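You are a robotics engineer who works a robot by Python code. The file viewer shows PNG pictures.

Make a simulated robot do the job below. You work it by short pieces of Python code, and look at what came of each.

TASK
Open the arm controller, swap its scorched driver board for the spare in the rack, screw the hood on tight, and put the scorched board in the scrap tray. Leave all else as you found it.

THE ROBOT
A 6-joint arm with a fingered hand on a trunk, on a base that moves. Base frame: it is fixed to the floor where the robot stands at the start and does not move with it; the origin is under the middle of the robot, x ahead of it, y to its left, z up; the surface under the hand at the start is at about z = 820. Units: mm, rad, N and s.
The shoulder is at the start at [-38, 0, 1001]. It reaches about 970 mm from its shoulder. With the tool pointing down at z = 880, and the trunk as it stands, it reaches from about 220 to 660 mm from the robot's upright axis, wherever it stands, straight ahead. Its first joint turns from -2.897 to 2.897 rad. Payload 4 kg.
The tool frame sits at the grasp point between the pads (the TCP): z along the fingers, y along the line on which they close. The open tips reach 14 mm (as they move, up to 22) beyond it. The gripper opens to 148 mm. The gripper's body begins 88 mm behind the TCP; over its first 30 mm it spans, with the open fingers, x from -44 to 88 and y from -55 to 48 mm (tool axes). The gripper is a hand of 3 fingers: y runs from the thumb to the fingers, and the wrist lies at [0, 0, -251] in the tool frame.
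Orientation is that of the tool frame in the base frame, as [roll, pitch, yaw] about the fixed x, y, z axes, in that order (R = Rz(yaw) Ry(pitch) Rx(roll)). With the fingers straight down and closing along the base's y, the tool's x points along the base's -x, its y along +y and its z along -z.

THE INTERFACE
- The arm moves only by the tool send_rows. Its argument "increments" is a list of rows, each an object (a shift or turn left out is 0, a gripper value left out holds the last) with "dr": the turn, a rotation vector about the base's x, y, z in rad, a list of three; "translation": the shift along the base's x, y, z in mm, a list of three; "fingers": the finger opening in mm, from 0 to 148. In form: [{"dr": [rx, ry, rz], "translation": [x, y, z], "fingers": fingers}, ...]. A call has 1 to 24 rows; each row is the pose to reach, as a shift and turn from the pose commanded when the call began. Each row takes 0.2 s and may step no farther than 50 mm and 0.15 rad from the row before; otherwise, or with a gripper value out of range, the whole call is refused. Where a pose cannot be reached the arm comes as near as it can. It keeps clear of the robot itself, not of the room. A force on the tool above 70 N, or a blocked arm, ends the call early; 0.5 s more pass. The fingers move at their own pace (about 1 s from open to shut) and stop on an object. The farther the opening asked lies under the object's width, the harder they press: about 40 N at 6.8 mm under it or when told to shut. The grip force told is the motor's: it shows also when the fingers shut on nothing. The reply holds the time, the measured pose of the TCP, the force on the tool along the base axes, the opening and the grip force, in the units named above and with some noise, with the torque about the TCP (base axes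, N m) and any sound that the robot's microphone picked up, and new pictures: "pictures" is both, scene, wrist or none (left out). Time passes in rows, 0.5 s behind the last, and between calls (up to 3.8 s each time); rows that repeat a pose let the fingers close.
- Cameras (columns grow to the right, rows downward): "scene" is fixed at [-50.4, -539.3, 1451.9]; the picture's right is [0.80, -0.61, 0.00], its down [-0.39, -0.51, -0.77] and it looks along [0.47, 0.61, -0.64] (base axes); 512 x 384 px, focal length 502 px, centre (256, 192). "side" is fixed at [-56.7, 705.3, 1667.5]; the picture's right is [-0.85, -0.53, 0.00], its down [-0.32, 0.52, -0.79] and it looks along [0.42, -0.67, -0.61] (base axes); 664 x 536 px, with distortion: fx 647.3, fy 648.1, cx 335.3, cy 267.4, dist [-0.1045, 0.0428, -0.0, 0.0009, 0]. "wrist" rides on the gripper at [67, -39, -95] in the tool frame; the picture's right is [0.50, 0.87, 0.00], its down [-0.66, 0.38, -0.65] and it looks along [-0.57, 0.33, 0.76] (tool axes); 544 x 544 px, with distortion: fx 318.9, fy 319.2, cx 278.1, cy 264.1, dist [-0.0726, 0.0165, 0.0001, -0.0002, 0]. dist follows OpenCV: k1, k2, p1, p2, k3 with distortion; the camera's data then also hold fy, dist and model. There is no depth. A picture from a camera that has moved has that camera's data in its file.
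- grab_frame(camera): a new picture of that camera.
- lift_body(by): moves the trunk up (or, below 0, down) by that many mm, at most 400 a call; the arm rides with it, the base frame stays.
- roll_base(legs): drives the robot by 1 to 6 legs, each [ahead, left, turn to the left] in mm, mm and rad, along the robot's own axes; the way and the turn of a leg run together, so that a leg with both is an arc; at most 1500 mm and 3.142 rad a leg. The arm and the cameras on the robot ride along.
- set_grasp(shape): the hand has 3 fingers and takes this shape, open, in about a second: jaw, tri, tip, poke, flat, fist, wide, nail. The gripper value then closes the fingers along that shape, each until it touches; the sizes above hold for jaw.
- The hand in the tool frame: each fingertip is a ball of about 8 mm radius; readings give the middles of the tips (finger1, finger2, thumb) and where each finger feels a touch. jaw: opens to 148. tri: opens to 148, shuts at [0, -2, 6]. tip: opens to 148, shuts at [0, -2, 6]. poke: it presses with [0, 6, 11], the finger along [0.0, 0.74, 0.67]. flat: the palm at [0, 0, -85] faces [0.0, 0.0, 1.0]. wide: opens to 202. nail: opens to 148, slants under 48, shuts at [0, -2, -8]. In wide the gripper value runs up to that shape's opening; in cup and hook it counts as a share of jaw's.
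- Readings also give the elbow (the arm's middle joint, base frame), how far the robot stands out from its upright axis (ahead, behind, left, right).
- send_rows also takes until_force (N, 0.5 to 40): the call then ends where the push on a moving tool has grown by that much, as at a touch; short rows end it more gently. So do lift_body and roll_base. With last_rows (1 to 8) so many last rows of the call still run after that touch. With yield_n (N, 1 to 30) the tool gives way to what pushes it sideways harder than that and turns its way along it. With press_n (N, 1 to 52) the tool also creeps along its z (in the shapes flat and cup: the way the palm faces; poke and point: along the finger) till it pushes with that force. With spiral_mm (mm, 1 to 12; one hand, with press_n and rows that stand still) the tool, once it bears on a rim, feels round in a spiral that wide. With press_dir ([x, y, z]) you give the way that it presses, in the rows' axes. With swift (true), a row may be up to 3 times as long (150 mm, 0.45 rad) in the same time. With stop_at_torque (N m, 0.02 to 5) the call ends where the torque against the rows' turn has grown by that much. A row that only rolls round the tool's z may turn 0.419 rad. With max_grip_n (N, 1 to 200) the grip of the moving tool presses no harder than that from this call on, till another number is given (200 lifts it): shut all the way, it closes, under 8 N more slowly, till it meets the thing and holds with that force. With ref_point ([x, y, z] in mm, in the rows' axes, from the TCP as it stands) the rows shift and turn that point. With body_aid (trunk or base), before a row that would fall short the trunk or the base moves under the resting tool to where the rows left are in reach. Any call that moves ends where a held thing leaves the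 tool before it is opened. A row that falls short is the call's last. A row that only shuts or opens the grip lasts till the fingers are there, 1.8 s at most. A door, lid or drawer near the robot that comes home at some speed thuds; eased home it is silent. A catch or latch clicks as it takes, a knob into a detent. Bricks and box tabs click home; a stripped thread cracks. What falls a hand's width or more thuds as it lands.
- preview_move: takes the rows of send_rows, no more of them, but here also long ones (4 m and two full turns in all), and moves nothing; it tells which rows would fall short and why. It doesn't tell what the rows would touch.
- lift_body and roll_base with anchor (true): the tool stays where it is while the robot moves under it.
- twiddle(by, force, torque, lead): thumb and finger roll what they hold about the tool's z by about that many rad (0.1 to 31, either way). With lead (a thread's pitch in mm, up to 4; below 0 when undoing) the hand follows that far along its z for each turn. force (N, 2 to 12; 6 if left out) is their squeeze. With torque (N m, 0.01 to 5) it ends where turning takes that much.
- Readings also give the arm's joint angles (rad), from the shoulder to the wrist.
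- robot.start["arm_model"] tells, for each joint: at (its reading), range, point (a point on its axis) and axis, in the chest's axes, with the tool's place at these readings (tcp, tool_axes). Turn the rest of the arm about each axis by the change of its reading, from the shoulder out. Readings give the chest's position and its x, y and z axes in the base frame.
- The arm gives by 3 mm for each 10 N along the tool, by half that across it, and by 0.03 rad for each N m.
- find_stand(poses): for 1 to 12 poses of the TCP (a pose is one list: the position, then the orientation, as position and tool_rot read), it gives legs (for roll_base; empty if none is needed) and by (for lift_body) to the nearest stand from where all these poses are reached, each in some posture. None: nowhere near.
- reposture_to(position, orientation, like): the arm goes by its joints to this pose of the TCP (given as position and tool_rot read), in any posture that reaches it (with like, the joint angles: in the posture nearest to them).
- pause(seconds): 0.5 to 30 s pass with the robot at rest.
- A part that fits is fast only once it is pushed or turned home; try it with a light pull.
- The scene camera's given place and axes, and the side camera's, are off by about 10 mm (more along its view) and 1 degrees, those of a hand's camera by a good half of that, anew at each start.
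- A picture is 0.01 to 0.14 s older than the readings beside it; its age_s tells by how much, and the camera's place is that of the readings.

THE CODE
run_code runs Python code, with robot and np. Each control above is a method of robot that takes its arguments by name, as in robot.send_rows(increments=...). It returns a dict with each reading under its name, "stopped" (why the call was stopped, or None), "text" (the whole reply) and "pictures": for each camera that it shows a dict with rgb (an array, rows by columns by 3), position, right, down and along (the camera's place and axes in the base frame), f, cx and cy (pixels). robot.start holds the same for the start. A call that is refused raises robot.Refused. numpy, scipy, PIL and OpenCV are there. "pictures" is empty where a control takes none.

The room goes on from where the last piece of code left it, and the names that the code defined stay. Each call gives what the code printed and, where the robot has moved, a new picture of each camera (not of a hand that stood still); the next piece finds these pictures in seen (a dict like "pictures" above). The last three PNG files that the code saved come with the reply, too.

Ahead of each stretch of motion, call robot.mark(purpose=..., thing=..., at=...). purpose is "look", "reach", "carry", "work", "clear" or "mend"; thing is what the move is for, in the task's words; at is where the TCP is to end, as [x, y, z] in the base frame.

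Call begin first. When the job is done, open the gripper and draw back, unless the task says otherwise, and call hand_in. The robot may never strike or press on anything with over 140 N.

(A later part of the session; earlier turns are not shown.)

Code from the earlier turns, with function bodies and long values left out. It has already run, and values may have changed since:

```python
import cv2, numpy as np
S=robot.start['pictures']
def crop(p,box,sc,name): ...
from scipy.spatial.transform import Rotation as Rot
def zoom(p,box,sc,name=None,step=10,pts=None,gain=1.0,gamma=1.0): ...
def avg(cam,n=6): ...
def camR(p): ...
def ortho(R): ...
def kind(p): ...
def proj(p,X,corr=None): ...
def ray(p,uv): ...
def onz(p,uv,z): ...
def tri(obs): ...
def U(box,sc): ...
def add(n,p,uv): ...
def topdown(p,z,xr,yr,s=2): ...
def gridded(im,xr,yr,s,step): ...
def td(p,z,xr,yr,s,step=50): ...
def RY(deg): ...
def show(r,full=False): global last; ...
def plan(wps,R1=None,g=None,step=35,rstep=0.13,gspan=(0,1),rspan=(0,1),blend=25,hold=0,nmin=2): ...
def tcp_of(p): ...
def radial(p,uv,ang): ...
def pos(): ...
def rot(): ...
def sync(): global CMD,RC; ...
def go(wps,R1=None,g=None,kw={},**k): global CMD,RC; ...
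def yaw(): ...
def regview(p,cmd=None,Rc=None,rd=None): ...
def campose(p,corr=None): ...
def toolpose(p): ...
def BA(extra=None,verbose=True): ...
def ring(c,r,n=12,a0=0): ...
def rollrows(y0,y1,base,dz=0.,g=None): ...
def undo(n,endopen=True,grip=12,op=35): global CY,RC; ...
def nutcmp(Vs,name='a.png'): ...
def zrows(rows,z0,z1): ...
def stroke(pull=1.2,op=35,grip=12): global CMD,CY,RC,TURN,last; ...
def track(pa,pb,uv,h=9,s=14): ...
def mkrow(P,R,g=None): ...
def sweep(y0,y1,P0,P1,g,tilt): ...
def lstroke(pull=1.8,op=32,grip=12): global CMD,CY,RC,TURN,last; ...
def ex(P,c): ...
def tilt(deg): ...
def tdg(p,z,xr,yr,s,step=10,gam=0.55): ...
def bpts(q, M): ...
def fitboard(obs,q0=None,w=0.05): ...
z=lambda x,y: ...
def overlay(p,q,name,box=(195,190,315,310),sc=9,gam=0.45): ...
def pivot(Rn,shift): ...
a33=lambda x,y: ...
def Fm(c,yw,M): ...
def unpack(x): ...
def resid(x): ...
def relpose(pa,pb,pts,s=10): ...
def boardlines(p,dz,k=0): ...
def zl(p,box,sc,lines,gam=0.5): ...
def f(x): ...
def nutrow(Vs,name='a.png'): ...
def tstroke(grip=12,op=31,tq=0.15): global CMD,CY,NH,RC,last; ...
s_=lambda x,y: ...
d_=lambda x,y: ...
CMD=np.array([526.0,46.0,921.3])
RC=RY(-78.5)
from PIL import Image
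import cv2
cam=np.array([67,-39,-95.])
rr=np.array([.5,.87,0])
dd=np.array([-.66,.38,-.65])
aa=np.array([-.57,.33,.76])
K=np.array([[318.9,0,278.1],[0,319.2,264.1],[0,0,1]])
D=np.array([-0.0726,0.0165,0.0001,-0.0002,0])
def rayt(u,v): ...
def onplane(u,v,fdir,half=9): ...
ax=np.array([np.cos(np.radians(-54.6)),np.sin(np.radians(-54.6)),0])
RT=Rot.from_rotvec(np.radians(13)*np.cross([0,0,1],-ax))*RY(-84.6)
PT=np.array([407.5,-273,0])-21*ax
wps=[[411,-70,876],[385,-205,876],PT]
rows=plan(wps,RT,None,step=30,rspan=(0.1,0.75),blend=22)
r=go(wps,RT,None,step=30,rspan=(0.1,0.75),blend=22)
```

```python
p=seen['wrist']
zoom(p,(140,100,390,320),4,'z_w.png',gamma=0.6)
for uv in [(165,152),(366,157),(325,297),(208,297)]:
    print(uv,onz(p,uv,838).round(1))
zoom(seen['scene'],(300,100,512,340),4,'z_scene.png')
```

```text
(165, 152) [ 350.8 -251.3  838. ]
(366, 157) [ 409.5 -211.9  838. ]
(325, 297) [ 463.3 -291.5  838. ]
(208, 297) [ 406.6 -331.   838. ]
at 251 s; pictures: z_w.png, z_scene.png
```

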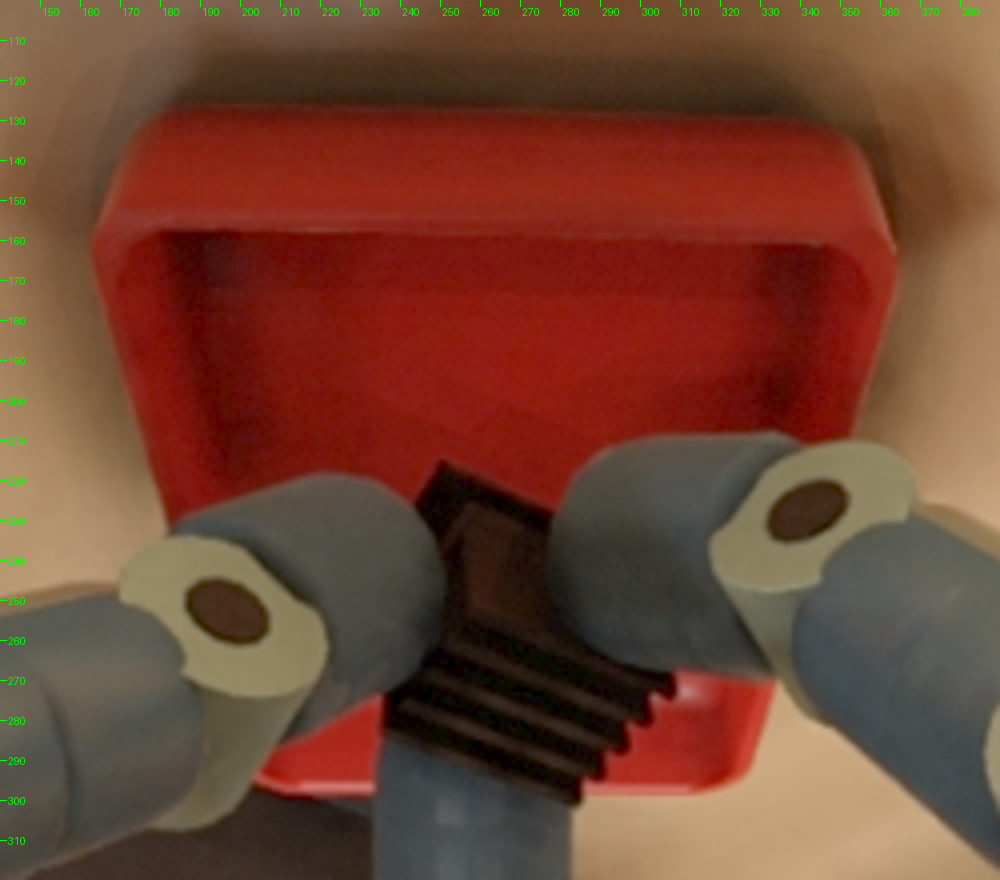

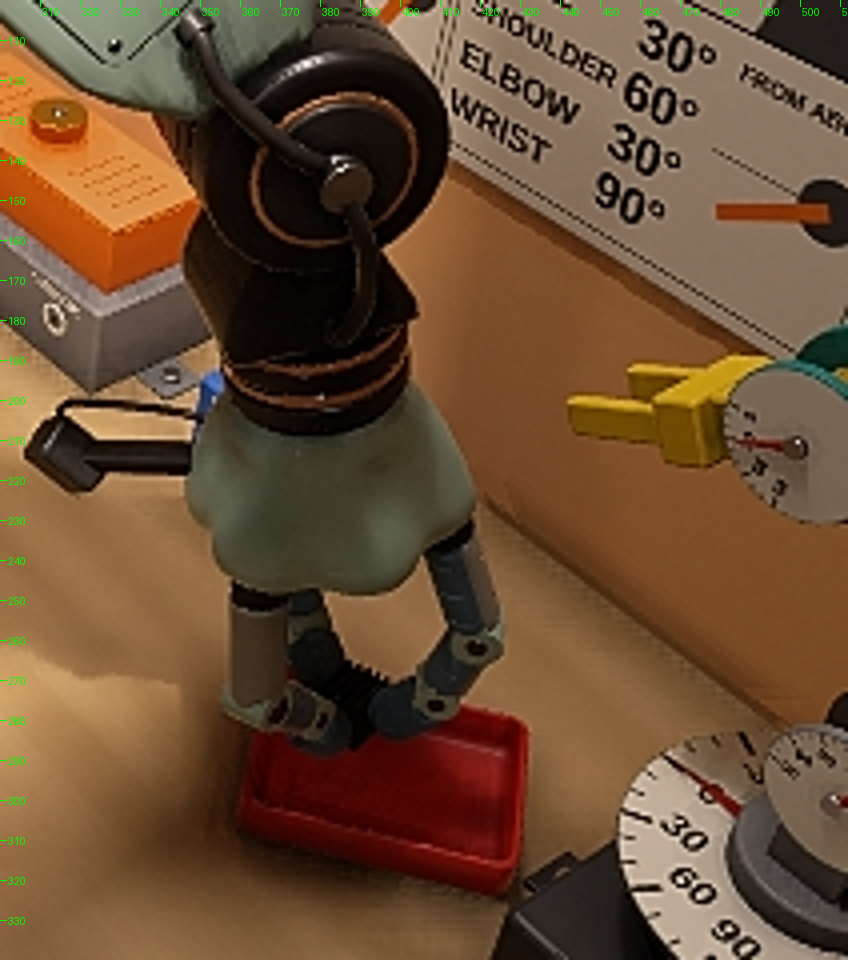

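```python
zt=RT.apply([0,0,1])
P2=CMD+zt*30
print(P2)
robot.mark(purpose='carry',thing='scorched driver board to the scrap tray',at=P2.round(1).tolist())
rows=[mkrow(CMD+zt*d,RC) for d in (5,10,15,19,22,24,26,27.5,29,30)]
r=show(robot.send_rows(increments=rows,until_force=1.5))
if r['stopped']: sync()
else: CMD=P2
print(CMD)
```

```text
[ 399.2443927  -261.383232    841.76889806]
t 253.0 pos [398.8, -261.4, 845.1] rv [ -2.8 -13.9 -84.6] F [0.2, -0.1, 0.2] T [-0.01, 0.0, -0.03] gap 18.3 gf 9.9 stop stopped in row 8: the force on the tool changed by as much as was asked; the commanded pose now lies on the row's line, as far along as the tool got
    {'fingertips': [[15.6, 9.2, 4.3], [-14.2, 8.2, 5.3], [0.4, -11.5, 3.6]], 'touch': [[9.7, 8.5, 4.8], [-8.7, 7.7, 4.4], [-0.2, -4.9, 4.9]], "joints allow a turn about the tool's z of": [3.491, -2.443], 'stopped in row 8': "the force on the tool changed by as much as was asked; the commanded pose now lies on the row's line, as far along as the tool got"}
[ 398.8 -261.4  845.1]
at 253 s; pictures: scene, wrist, side
```

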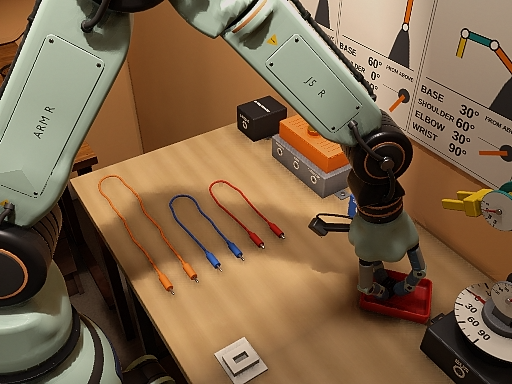

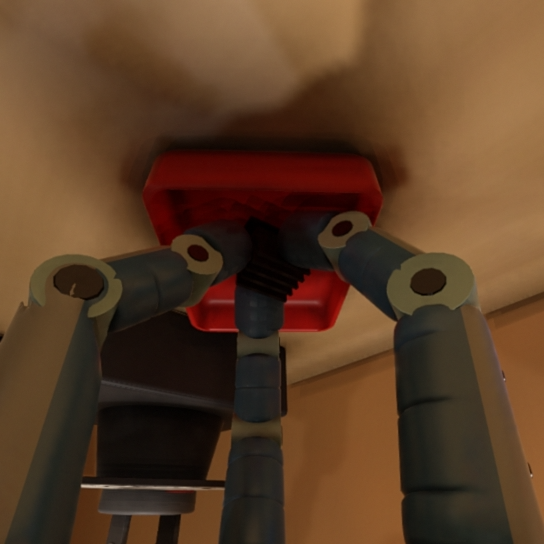

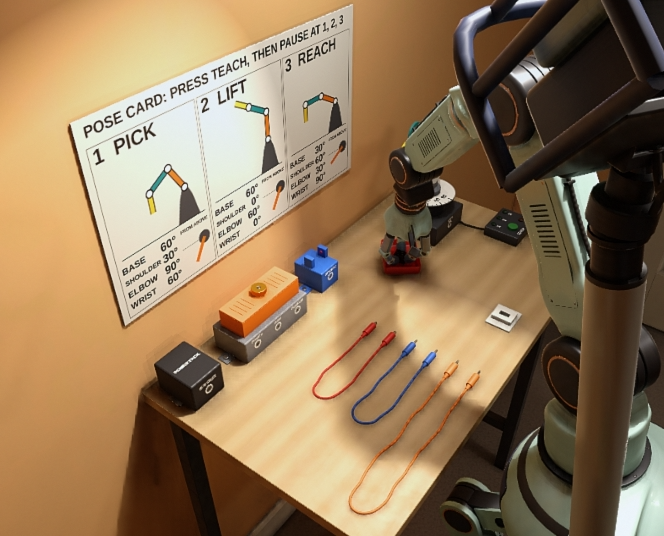

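```python
PE=[320,-140,960]
robot.mark(purpose='clear',thing='scorched driver board in the scrap tray',at=PE)
r=show(robot.send_rows(increments=[{'fingers':26},{'fingers':34},{'fingers':34}]))
if 'touch' not in r or not any(t is not None and len(t) for t in (r.get('touch') or [])):
    c=CMD.copy()
    wps=[[c[0],c[1],871],[376,-226,896],PE]
    r=go(wps,RY(-75),100,step=28,rspan=(0.45,1.0),gspan=(0.55,1.0),blend=10)
else:
    print('still touching',r.get('touch'))
```

```text
t 254.5 pos [398.9, -261.4, 844.9] rv [ -2.8 -13.9 -84.6] F [-0.3, 0.5, 0.3] T [-0.02, 0.02, 0.03] gap 34.3 gf 0.1 stop None
    {'mean force': [0.02, -0.21, 0.18], 'fingertips': [[21.4, 11.6, 5.7], [-21.3, 12.4, 5.8], [0.0, -24.3, 5.6]], "joints allow a turn about the tool's z of": [3.491, -2.443]}
rows 9
t 256.8 pos [319.1, -140.1, 960.4] rv [ -0.3  -0.3 -74.8] F [0.0, -0.8, -0.1] T [-0.01, -0.02, -0.01] gap 98.0 gf 0.1 stop None
    {'fingertips': [[50.1, 29.1, 5.9], [-49.4, 29.2, 6.5], [0.8, -57.9, 5.9]], "joints allow a turn about the tool's z of": [3.665, -2.269]}
at 257 s; pictures: scene, wrist, side
```

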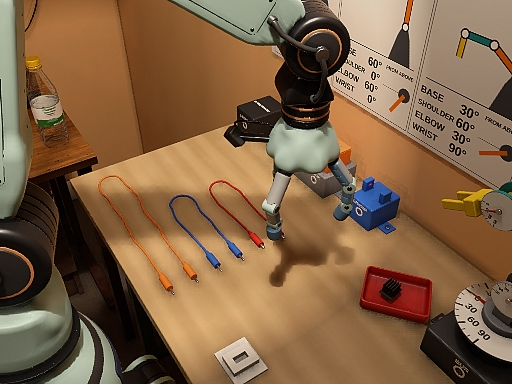

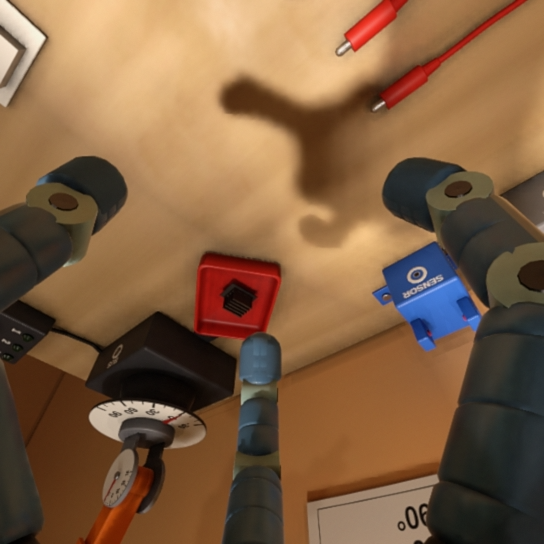

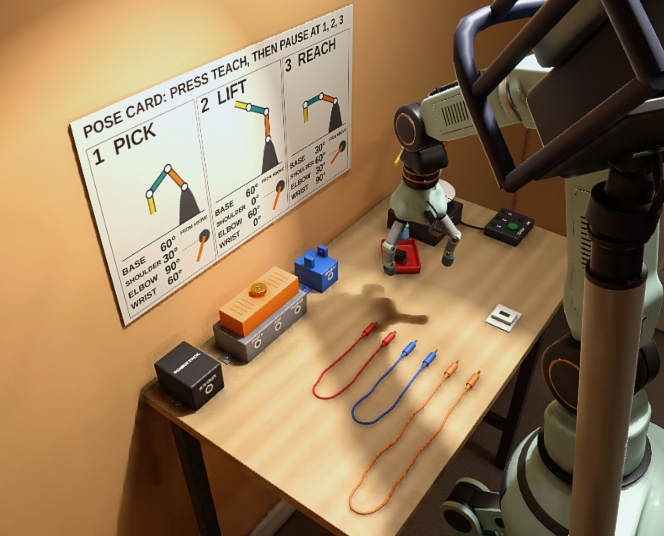

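```python
def pair(c,box,sc,name):
    a=zoom(S[c],box,sc,step=50); b=zoom(seen[c],box,sc,step=50)
    im=Image.new('RGB',(a.width*2+6,a.height)); im.paste(a,(0,0)); im.paste(b,(a.width+6,0)); im.save(name)
pair('side',(140,190,550,520),2,'cmp_side.png')
pair('side',(205,250,320,375),7,'cmp_ctrl.png')
pair('scene',(80,90,512,384),2,'cmp_scene.png')
```

```text
at 257 s; pictures: cmp_side.png, cmp_ctrl.png, cmp_scene.png
```

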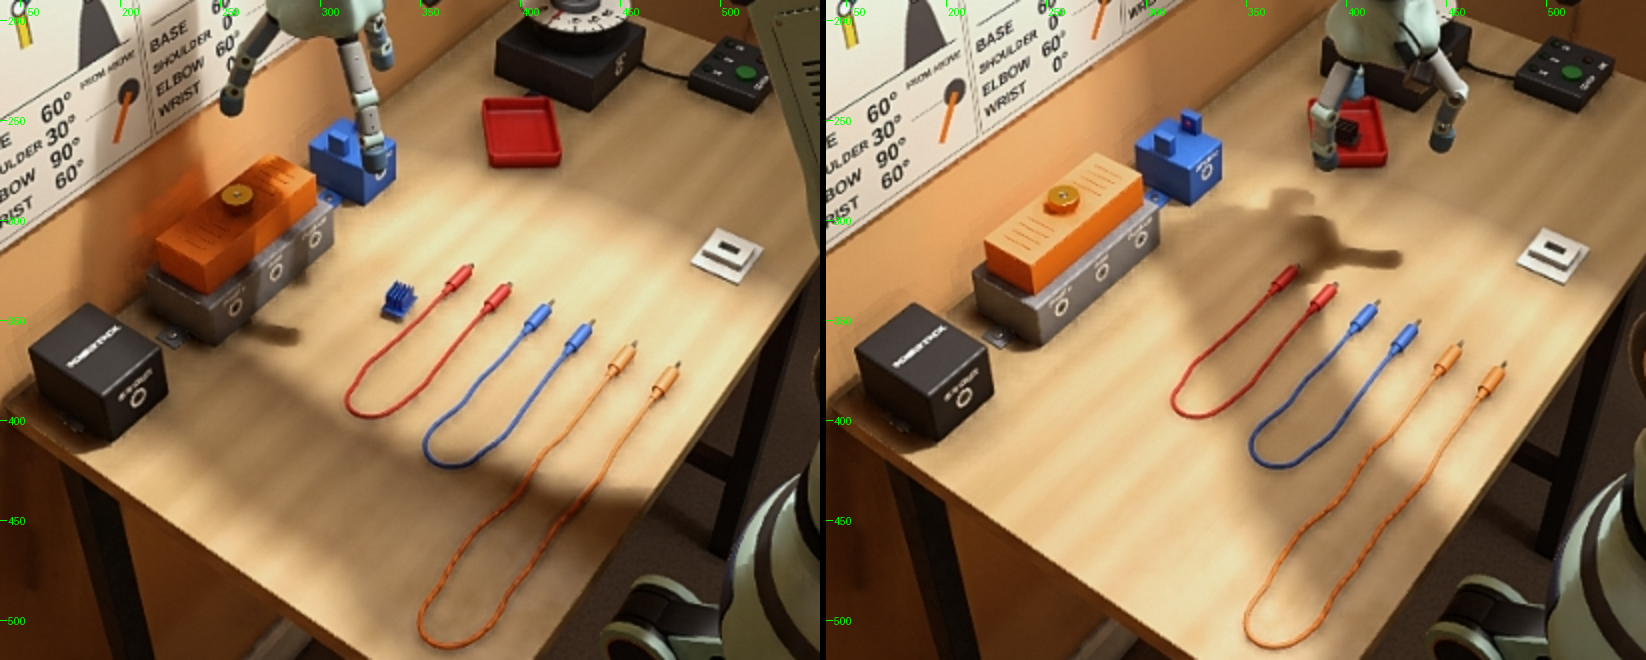

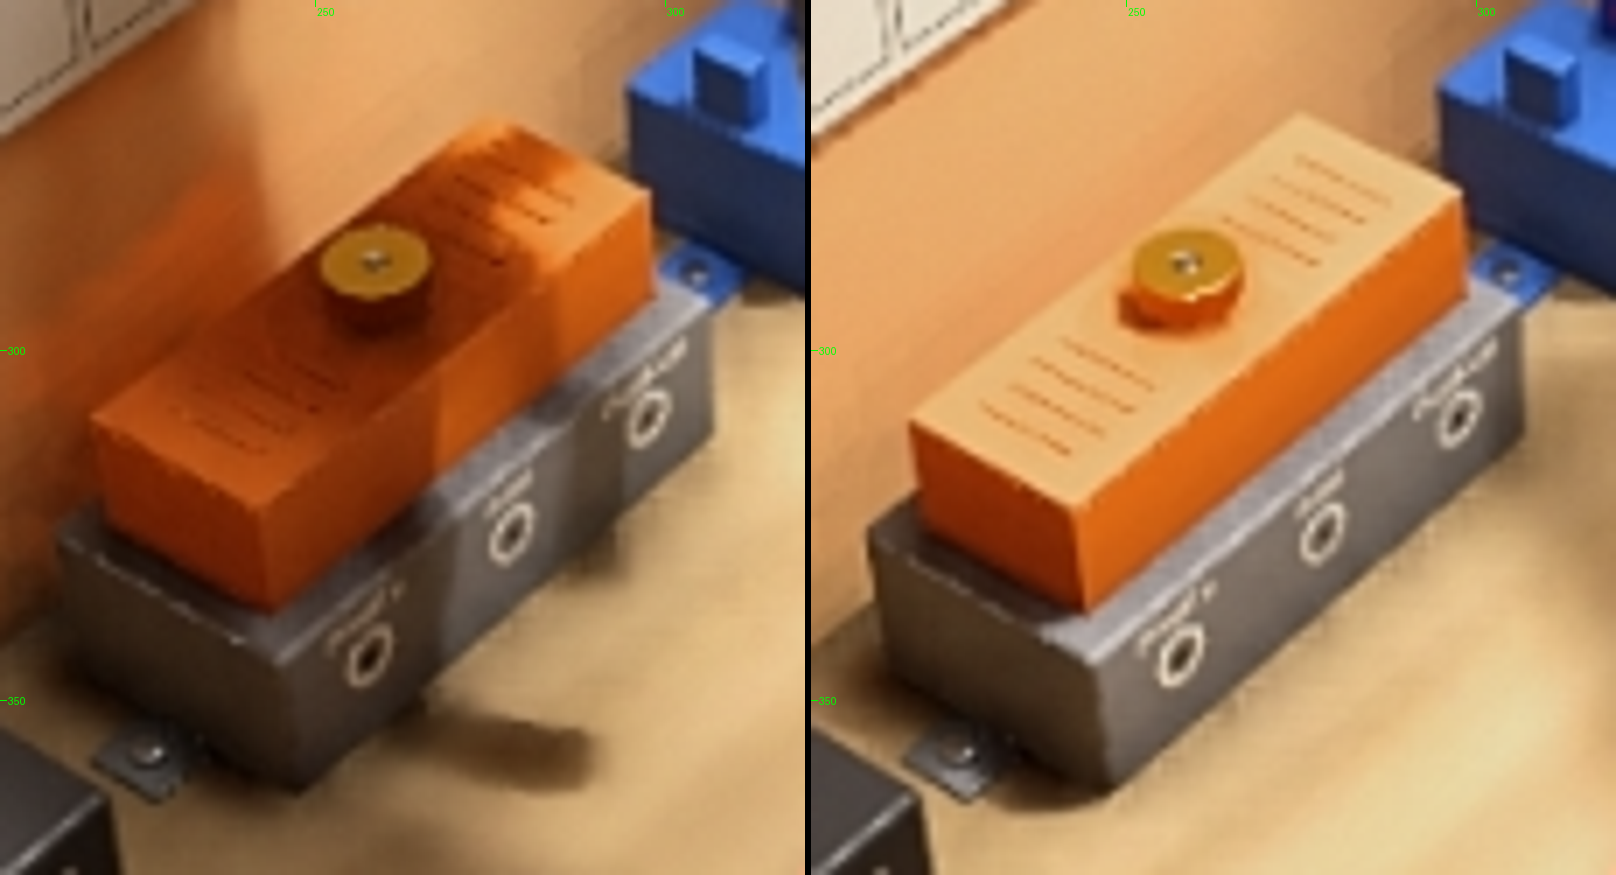

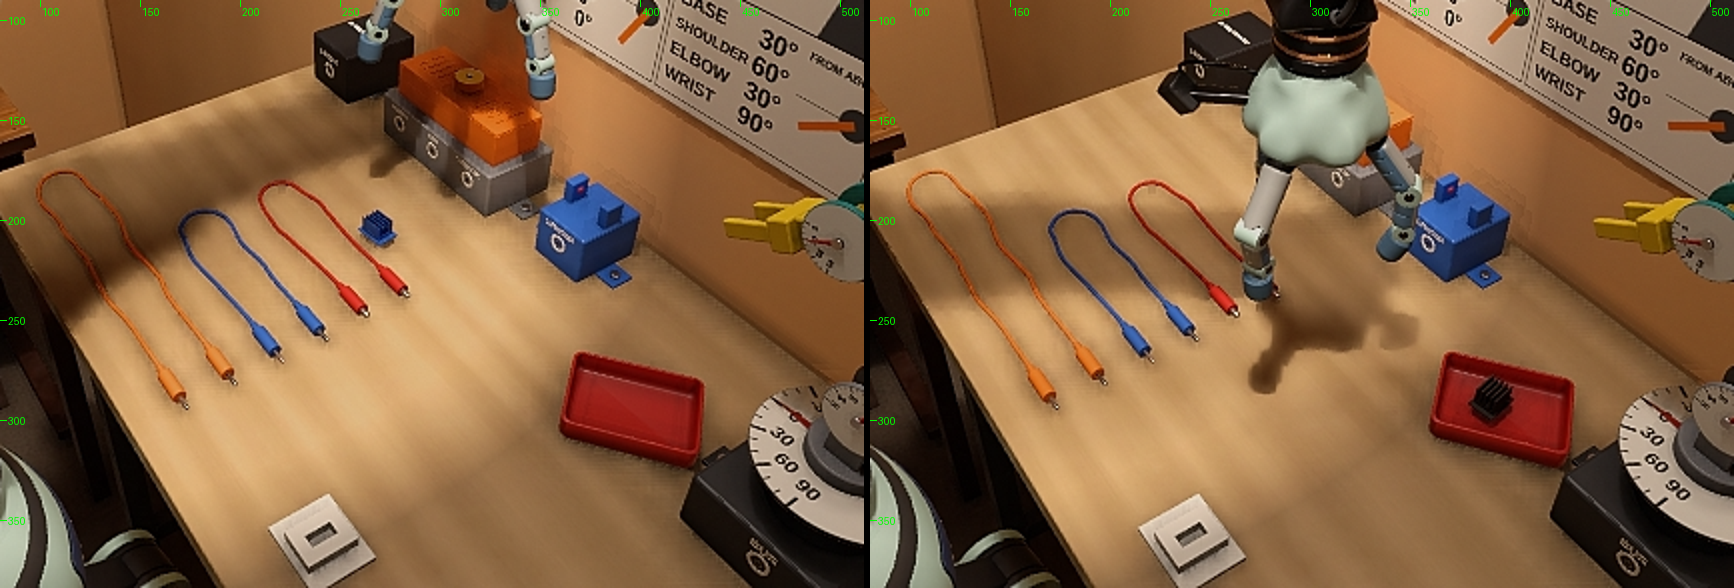

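Request:
hand_in()

```text
Handed in.
```

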